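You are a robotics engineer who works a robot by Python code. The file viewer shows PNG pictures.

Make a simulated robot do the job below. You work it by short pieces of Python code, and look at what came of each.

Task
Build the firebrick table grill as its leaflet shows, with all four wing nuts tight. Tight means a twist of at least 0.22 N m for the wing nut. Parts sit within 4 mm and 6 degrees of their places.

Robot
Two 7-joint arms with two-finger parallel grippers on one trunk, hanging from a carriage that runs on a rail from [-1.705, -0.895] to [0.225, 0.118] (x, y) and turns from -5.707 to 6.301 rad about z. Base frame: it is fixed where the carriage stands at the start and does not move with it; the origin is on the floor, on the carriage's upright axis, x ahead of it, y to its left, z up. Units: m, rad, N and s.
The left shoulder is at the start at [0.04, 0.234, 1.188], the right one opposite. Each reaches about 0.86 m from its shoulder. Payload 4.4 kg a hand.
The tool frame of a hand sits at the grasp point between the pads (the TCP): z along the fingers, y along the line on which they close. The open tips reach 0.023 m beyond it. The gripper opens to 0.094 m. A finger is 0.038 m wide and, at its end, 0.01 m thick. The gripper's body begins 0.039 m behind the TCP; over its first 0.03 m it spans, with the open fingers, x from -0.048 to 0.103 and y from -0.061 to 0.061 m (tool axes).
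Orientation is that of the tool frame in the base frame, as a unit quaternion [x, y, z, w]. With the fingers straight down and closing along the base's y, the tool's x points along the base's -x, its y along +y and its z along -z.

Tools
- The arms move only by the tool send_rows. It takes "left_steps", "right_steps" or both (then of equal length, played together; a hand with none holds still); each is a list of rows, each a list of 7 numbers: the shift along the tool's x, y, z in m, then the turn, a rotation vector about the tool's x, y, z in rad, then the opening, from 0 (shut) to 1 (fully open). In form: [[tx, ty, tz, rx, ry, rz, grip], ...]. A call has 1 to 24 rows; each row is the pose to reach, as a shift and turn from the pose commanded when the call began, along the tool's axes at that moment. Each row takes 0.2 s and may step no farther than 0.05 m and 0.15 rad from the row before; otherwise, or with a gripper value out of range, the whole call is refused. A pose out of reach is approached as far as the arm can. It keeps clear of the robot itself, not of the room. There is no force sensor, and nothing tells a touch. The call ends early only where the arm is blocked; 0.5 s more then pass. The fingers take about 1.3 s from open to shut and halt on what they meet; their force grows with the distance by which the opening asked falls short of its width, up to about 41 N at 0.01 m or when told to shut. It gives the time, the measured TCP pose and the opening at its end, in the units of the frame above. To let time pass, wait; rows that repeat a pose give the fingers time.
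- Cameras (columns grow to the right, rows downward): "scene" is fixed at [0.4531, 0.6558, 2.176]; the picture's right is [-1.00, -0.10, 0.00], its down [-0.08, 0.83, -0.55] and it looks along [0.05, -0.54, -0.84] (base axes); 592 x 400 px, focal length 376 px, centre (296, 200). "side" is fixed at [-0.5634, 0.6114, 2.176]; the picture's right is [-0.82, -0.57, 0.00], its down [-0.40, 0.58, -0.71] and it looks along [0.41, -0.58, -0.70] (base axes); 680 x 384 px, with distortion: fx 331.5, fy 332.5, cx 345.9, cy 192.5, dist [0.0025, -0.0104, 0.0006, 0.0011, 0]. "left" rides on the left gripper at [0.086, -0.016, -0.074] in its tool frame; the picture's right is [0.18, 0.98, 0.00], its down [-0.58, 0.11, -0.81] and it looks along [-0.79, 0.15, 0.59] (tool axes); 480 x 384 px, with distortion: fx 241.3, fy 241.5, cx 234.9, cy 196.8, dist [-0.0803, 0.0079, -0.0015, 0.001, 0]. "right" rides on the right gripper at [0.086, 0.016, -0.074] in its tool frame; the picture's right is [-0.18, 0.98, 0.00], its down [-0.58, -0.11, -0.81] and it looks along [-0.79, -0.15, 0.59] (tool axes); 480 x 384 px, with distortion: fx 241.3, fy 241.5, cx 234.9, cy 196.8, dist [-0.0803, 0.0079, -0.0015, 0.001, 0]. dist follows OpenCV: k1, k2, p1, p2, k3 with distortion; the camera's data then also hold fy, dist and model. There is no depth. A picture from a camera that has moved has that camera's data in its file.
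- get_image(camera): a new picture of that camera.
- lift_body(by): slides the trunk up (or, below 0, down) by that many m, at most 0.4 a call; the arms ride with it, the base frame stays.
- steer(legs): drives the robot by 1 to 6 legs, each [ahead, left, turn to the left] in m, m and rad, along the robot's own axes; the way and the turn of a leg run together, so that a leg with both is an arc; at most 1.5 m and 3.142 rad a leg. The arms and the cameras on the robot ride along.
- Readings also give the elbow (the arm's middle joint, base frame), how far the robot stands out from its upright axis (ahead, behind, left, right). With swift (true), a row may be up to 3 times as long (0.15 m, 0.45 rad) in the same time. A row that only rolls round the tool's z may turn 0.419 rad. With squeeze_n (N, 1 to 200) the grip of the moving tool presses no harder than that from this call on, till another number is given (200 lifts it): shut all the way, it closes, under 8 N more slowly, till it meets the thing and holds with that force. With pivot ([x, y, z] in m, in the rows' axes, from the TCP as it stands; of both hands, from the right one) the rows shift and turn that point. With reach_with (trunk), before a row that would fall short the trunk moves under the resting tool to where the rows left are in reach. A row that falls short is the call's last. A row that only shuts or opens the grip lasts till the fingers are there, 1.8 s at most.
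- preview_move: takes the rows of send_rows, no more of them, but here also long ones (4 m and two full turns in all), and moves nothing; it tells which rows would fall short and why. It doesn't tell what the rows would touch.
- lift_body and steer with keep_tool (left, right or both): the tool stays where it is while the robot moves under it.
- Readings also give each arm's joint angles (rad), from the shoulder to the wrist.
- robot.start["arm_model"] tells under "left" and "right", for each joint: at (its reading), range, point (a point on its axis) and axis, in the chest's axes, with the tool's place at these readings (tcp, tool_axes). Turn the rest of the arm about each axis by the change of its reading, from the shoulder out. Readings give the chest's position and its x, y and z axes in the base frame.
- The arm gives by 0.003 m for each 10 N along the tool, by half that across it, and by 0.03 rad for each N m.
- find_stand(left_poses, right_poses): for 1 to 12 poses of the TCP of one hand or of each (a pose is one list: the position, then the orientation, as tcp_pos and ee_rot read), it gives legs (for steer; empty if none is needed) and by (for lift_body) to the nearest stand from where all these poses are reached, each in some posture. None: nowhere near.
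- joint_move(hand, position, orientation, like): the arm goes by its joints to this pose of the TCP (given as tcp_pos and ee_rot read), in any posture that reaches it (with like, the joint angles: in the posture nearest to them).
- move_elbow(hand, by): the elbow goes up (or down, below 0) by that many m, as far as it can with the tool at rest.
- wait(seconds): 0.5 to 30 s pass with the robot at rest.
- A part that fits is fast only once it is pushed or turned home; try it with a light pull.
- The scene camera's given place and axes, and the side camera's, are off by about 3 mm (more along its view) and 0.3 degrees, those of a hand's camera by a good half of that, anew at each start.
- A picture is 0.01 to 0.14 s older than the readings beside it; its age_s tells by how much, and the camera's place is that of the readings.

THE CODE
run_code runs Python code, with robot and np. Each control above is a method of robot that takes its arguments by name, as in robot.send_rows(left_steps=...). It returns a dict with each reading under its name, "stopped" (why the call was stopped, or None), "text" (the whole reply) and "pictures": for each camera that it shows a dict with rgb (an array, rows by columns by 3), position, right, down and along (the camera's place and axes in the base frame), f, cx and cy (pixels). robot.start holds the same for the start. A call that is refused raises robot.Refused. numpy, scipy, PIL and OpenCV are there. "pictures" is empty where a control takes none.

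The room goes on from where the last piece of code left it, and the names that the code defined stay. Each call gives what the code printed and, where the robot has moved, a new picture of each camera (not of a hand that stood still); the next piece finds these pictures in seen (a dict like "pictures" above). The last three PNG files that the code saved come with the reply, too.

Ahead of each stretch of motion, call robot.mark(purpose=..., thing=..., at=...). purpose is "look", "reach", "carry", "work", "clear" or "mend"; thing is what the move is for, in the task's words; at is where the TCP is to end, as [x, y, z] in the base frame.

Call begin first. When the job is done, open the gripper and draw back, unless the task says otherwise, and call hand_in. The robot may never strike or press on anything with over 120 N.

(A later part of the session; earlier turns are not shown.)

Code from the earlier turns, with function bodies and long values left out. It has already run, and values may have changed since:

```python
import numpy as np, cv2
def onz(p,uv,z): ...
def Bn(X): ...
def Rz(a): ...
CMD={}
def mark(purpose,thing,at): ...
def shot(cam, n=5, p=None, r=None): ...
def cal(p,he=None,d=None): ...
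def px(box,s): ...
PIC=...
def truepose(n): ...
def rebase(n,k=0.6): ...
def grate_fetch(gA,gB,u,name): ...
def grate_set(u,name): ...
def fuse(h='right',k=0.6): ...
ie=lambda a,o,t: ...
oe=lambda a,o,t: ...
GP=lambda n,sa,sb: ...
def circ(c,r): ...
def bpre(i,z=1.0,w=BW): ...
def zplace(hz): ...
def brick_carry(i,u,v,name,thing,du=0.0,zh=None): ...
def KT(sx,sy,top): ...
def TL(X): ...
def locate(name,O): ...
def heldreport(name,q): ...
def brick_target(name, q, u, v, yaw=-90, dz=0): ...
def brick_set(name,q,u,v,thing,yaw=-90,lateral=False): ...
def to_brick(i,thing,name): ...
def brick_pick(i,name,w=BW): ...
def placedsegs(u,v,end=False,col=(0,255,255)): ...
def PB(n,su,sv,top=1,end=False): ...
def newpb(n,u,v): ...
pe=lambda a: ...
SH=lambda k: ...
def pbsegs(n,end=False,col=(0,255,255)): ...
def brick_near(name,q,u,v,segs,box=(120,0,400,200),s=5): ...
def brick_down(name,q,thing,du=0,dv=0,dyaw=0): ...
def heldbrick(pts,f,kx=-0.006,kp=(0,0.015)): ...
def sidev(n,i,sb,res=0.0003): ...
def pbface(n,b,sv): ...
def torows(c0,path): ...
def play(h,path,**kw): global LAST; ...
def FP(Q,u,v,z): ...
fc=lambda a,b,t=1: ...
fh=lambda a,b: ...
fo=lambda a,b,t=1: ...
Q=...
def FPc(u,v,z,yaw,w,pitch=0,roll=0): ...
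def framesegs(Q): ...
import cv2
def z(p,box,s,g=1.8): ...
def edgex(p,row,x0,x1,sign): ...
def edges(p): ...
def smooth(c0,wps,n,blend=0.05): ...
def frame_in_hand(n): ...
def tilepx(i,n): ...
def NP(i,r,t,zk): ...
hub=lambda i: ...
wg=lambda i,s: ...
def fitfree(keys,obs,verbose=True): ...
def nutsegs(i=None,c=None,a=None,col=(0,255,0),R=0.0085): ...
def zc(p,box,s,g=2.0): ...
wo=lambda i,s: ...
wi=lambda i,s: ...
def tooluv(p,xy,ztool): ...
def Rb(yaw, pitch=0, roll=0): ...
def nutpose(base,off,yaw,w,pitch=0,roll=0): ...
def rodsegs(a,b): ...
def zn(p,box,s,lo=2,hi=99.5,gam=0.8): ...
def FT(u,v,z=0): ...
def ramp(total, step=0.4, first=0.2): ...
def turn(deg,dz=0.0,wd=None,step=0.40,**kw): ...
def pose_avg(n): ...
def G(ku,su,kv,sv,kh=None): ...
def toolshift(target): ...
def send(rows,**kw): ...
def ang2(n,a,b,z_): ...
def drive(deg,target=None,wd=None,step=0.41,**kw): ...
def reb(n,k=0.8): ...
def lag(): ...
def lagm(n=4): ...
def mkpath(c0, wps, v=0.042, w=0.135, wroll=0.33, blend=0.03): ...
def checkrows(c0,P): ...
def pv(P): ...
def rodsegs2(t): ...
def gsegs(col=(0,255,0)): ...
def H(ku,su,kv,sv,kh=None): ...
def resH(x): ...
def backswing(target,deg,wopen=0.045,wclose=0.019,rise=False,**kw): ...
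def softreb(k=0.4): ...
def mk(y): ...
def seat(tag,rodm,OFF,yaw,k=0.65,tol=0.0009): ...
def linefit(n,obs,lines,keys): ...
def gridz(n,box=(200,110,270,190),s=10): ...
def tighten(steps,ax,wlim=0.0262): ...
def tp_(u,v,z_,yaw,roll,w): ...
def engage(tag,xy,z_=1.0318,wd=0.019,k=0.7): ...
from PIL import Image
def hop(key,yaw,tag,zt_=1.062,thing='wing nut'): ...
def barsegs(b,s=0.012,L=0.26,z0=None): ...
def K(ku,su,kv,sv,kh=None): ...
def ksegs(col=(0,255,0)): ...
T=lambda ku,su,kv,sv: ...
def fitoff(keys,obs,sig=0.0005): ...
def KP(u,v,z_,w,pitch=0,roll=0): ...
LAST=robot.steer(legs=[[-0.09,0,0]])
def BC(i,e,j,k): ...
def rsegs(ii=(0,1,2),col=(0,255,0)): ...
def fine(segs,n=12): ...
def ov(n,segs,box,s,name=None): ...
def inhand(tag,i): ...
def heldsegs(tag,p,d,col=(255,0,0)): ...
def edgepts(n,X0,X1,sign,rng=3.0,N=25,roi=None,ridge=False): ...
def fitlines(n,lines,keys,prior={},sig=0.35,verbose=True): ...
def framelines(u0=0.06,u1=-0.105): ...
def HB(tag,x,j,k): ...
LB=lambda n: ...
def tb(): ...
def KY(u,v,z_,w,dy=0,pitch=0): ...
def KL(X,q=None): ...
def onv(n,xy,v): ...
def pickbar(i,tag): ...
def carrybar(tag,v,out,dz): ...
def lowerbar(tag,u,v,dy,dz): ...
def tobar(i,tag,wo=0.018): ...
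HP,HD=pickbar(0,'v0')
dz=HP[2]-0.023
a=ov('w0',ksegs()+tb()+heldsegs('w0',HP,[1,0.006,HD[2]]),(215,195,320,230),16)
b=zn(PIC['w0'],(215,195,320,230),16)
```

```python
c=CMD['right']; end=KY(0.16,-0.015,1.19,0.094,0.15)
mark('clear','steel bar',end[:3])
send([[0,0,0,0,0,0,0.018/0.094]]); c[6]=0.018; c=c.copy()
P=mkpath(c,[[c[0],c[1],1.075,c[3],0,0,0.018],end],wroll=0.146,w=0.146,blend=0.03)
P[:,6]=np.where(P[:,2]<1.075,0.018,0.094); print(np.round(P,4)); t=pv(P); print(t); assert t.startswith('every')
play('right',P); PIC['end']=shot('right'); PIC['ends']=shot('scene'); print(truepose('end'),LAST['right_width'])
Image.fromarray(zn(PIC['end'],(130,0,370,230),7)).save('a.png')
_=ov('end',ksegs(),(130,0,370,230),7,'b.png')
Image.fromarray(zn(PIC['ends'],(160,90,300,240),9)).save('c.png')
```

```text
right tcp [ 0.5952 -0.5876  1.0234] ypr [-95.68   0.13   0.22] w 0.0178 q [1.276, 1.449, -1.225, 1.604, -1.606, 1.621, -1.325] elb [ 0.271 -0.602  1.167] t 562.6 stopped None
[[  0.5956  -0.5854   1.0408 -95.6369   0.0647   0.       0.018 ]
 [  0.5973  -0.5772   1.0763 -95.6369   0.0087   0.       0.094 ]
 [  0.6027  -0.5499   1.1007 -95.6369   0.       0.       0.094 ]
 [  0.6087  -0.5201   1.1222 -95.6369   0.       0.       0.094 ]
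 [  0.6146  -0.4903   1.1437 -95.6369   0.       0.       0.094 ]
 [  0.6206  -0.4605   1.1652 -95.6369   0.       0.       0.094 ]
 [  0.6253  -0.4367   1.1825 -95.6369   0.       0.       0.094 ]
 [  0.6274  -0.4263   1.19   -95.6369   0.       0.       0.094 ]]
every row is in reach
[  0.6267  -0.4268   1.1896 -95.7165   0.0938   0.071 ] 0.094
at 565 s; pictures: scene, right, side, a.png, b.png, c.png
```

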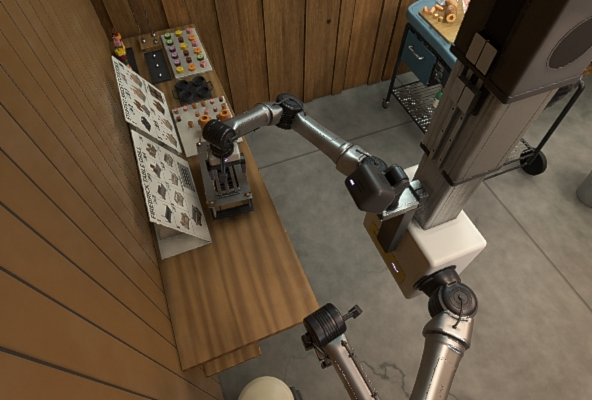

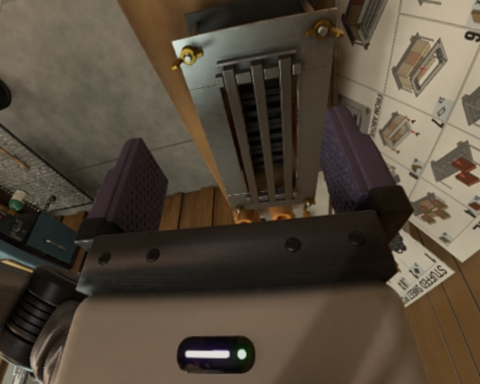

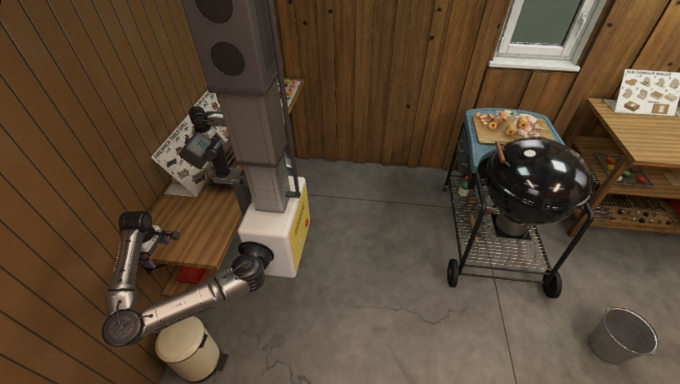

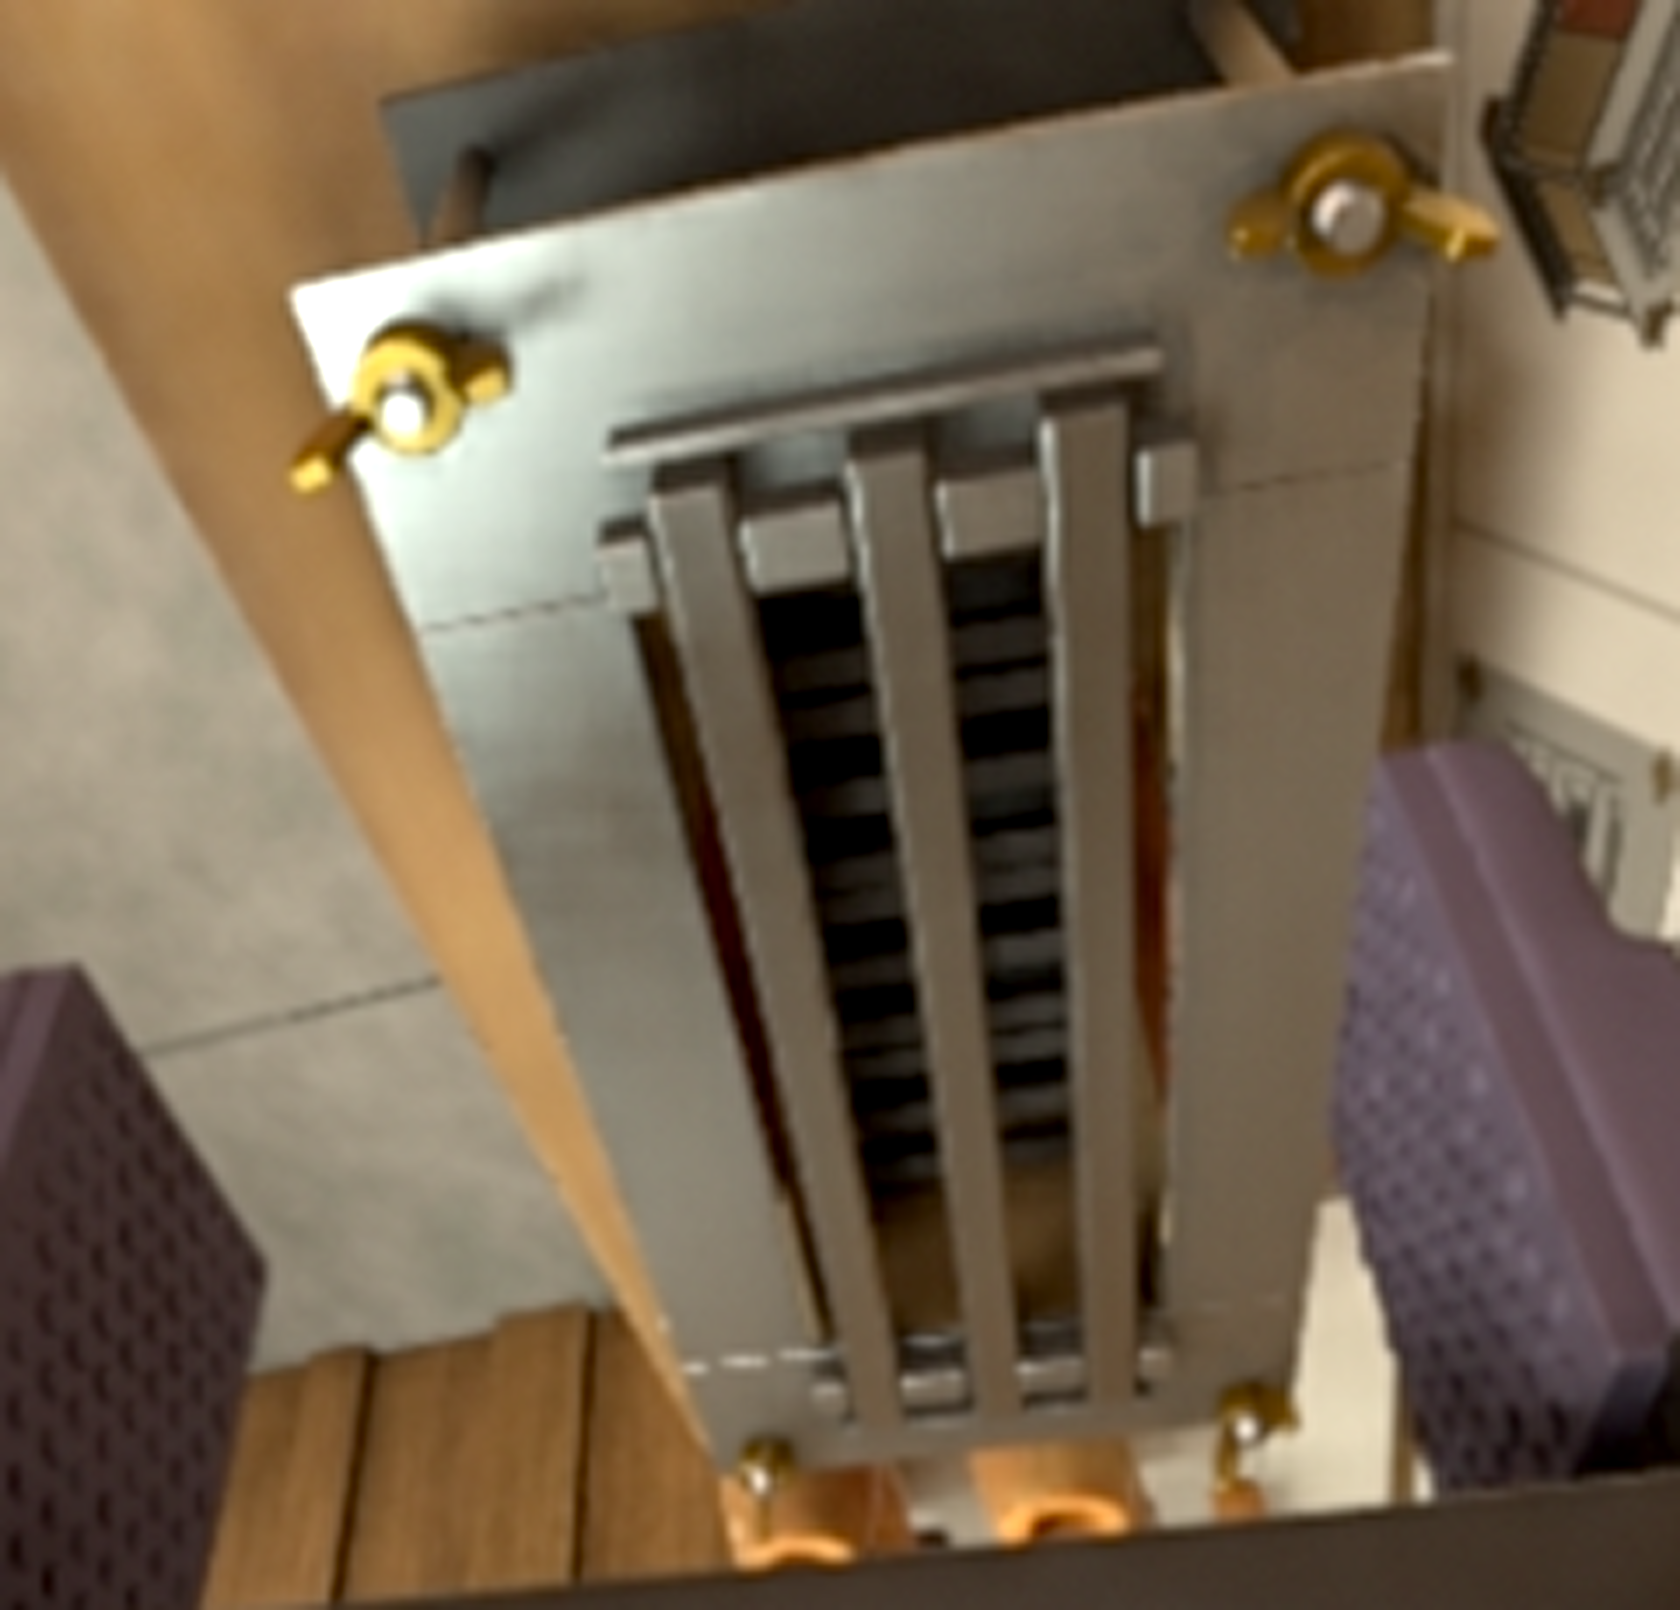

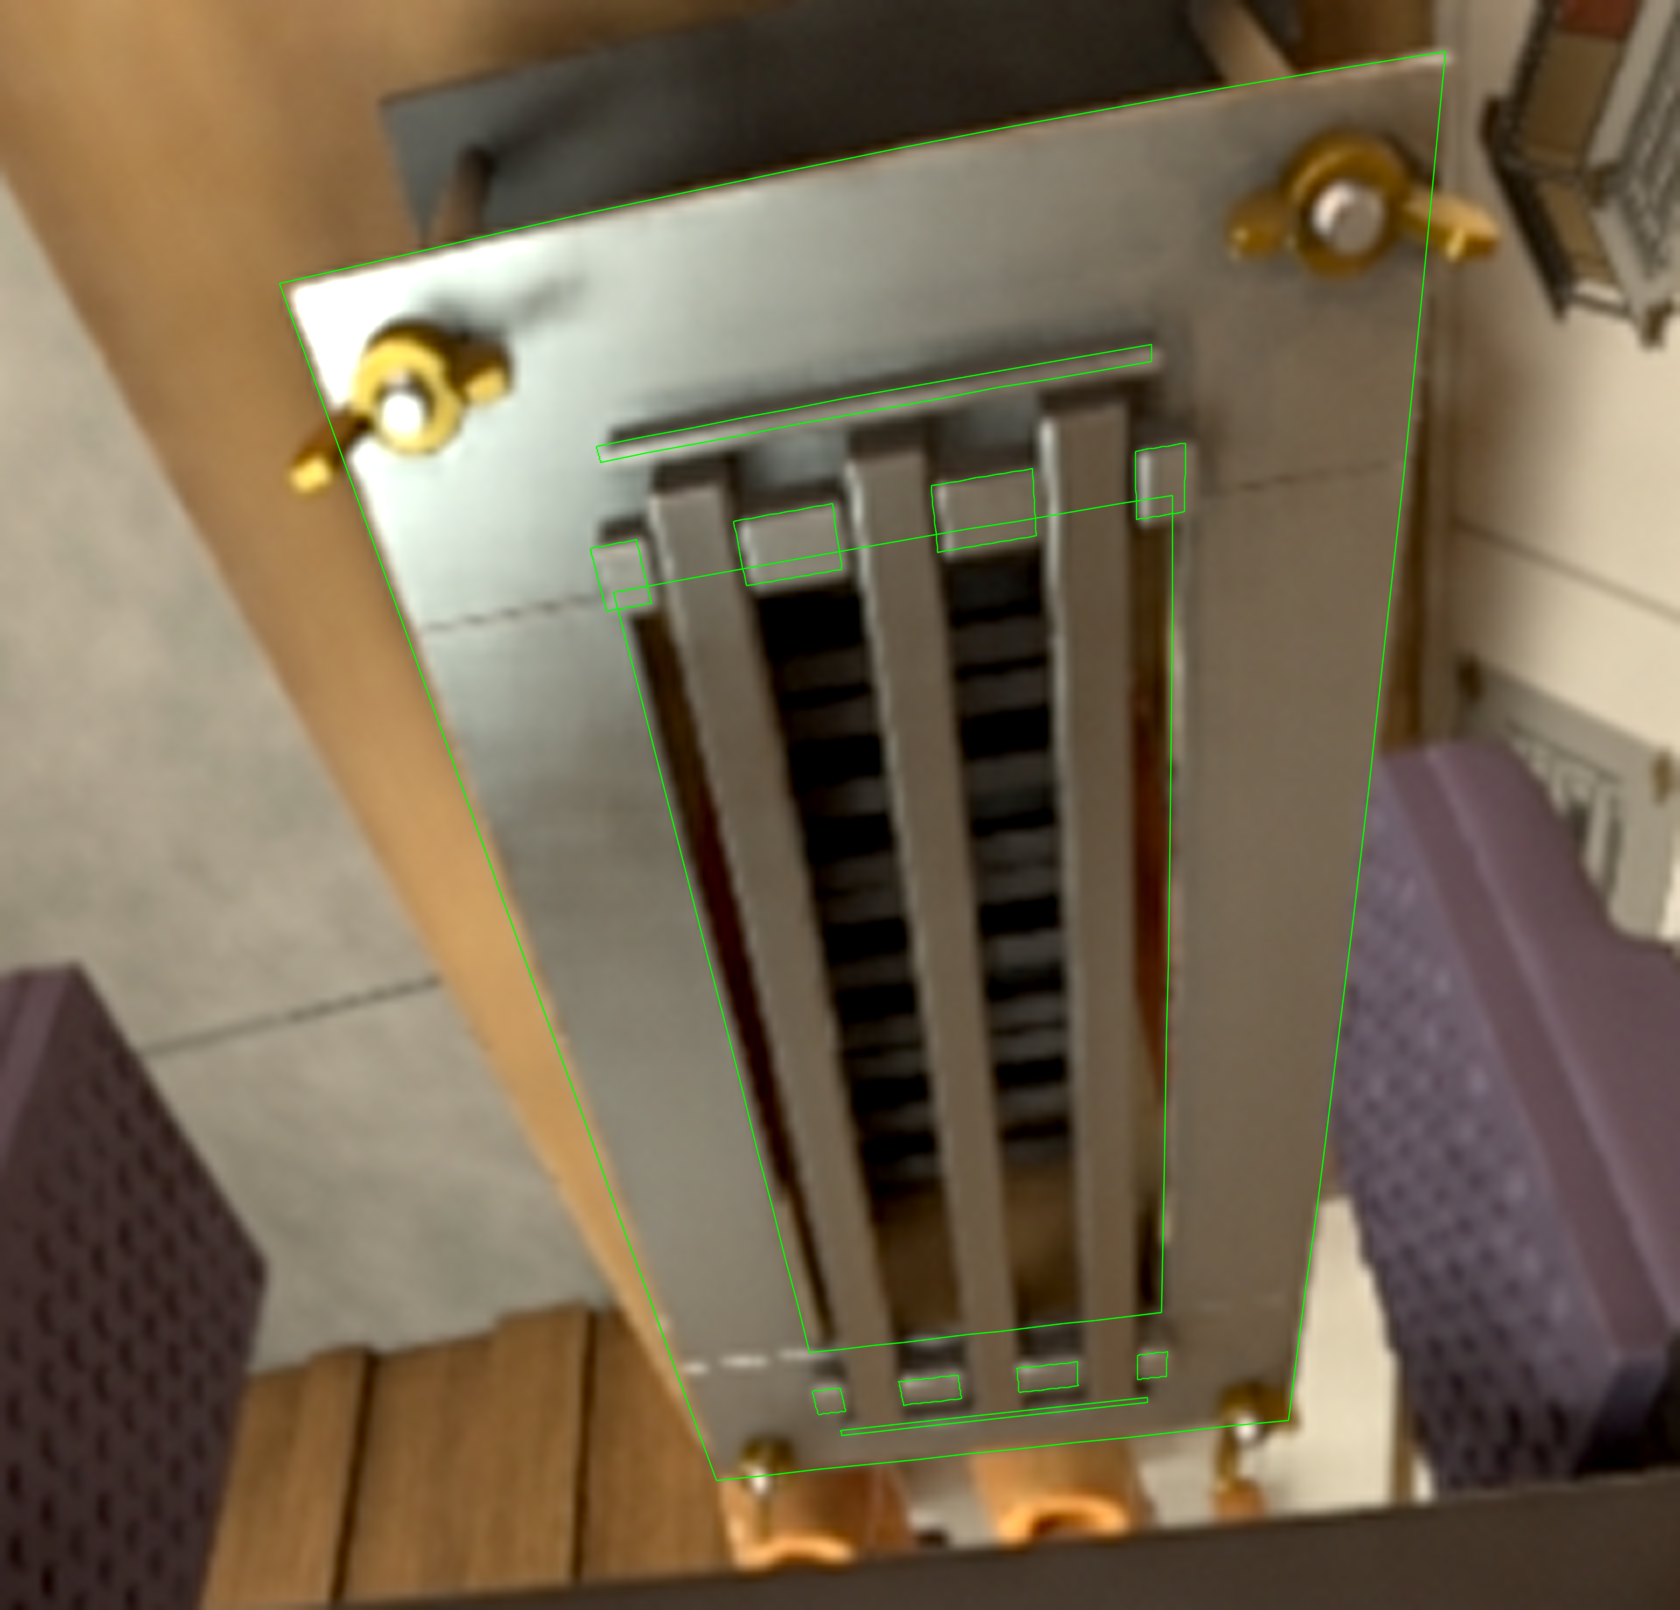

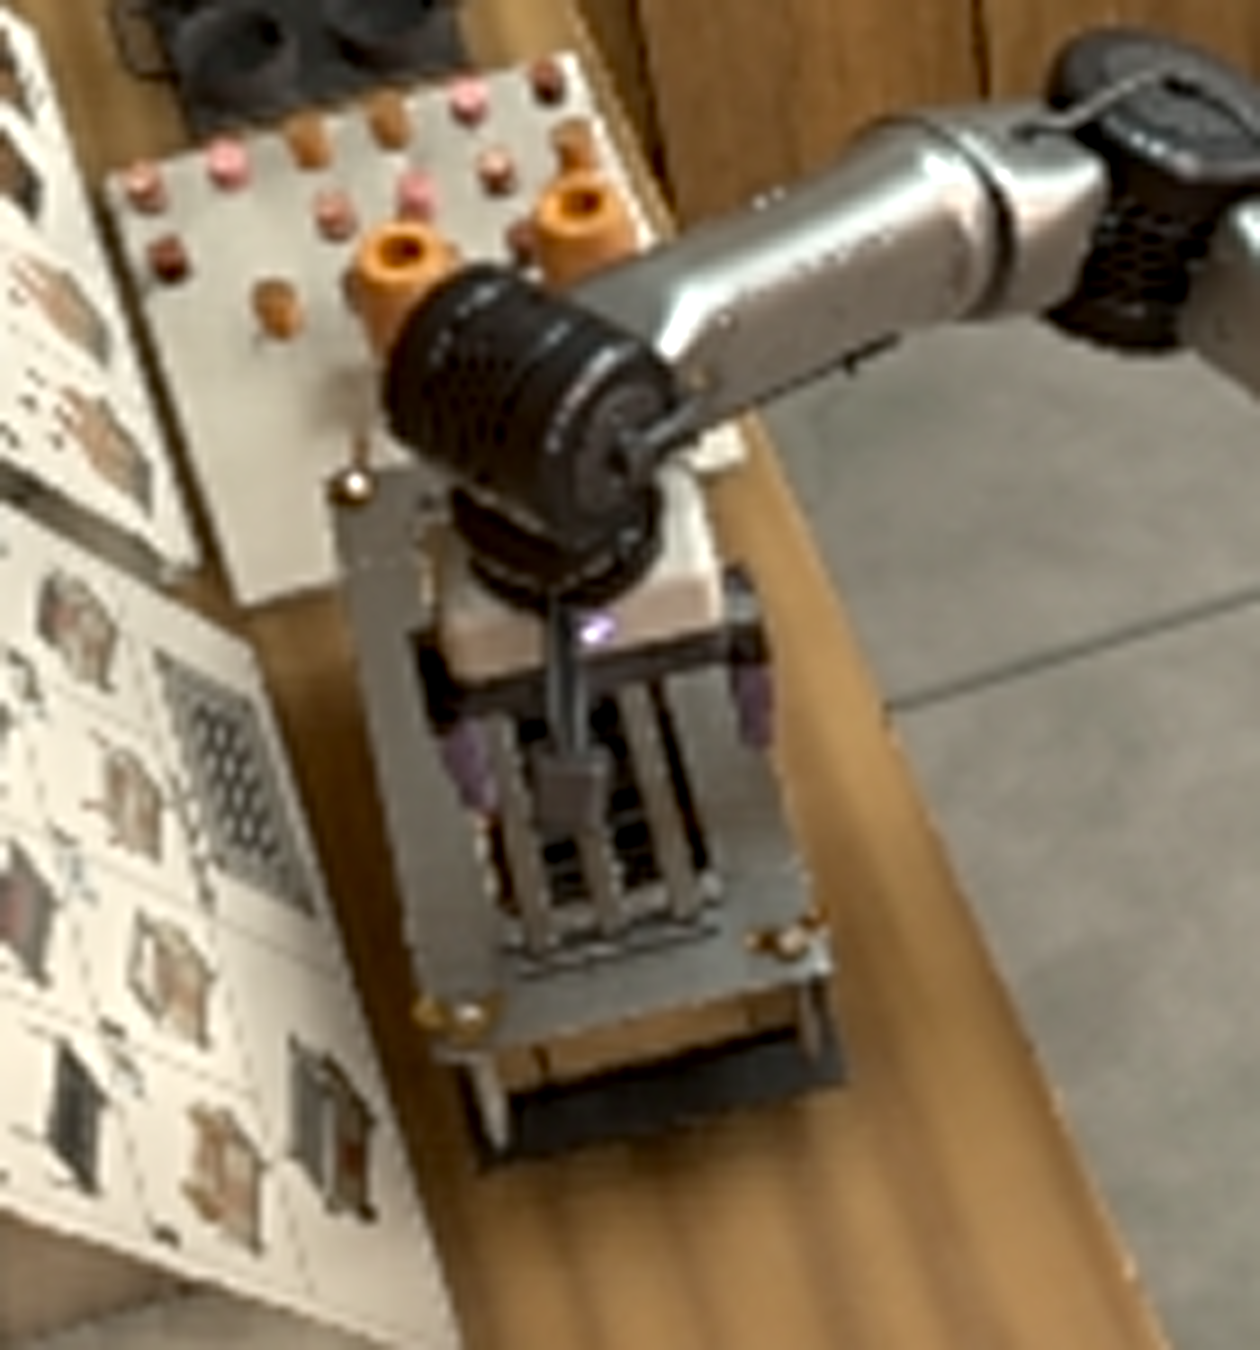

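```python
f=px((130,0),7); c=cal(PIC['end'])
m=lambda xy,h: KL(Bn(onz(c,np.array(f(*xy)),Q['Gz']+h)))[:2]*1000
print('rib inner',m((612,464),0.0086),m((1160,362),0.0086))
print('teeth outer',m((745,520),0.0107),m((1035,468),0.0107))
for nm,a,b in (('front',(650,492),(722,480)),('mid',(848,460),(922,447)),('back',(1043,416),(1124,402))): print(nm,np.round(m(a,0.012),1),np.round(m(b,0.012),1))
print('far at teeth',[np.round(m(p,0.012),1) for p in((873,1395),(991,1383),(1110,1370))])
print('nf',ang2('end',f(310,475),f(487,382),1.016)[0],'nb',ang2('end',f(1245,240),f(1470,243),1.016)[0])
s0=robot.start['pictures']['scene']['rgb']; s1=PIC['v0s']['rgb']
Image.fromarray(np.hstack([cv2.resize(s[10:330,100:330],None,fx=4,fy=4,interpolation=cv2.INTER_CUBIC) for s in (s0,s1)])).save('a.png')
im=(np.clip((PIC['w2']['rgb']/255.)**0.5,0,1)*255).astype(np.uint8); Image.fromarray(cv2.resize(im[0:230,60:330],None,fx=6,fy=6,interpolation=cv2.INTER_CUBIC)).save('b.png')
```

```text
rib inner [133.12   -39.9455] [133.4266  43.0492]
teeth outer [121.5386 -21.3164] [121.6518  23.7581]
front [129.3 -34.7] [129.  -23.5]
mid [128.5  -4.2] [128.5   7. ]
back [130.   25.3] [130.   37.2]
far at teeth [array([-114.4,  -30.3]), array([-114.9,    0.8]), array([-115. ,   31.8])]
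nf 8.487870234229563 nb -15.19594135938075
at 565 s; pictures: a.png, b.png
```

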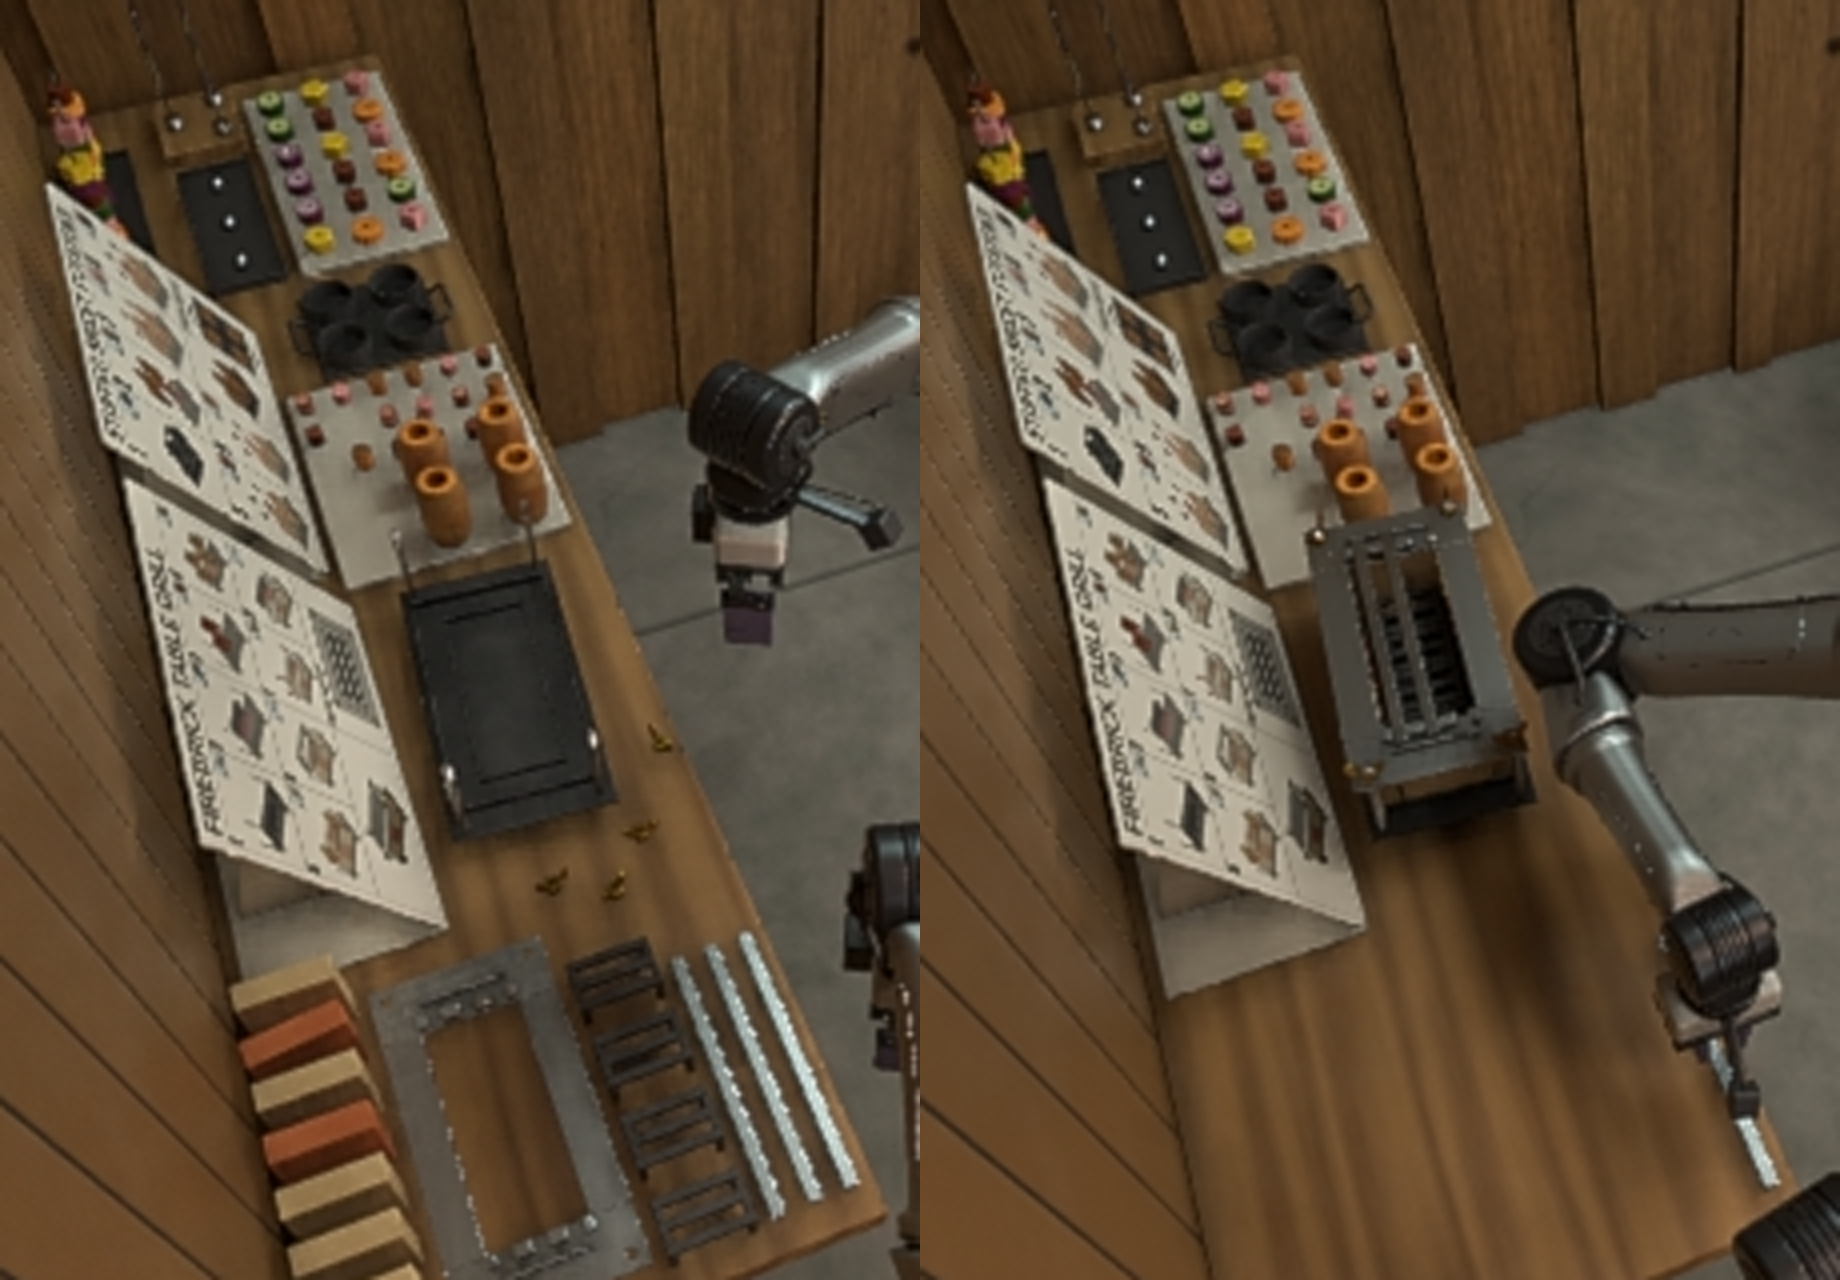

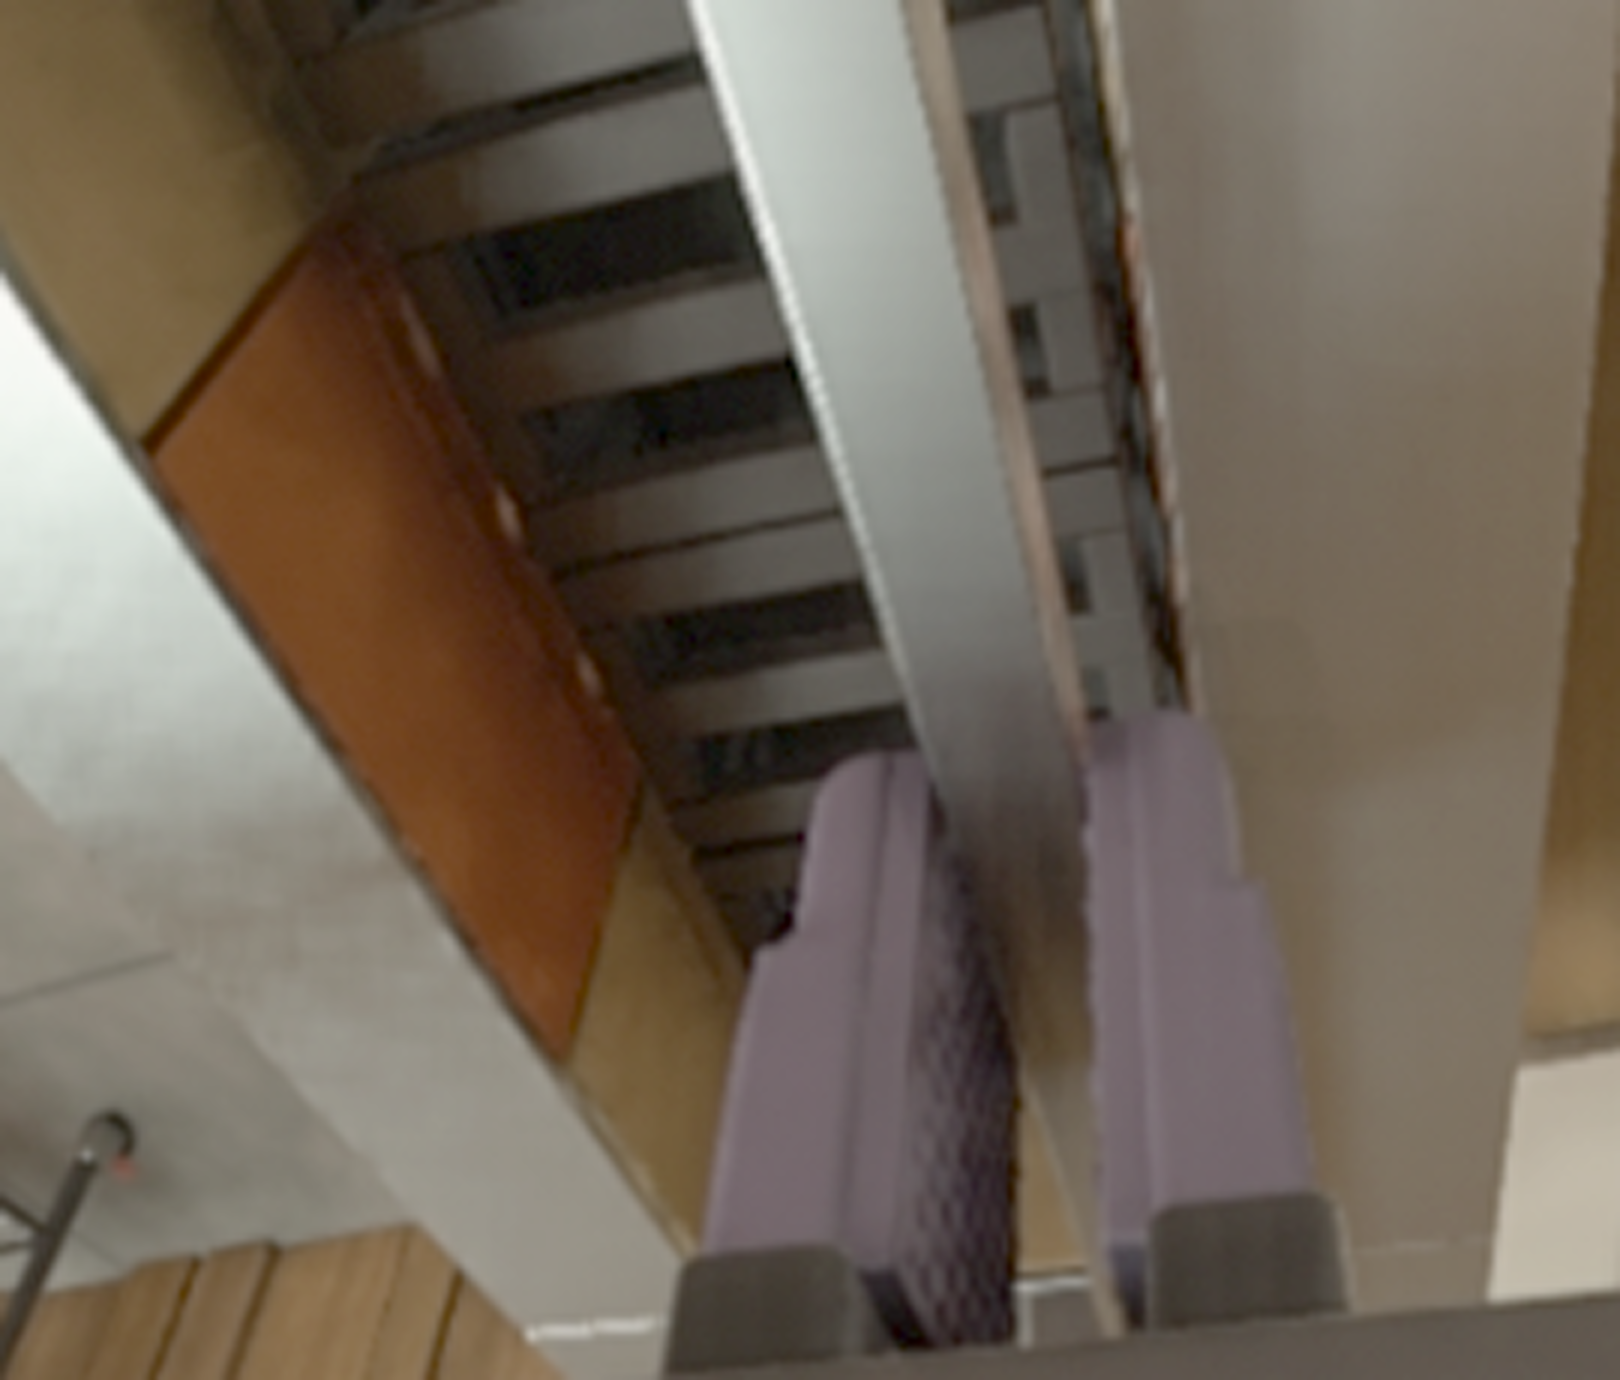

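Request:
hand_in()

```text
Handed in.
```

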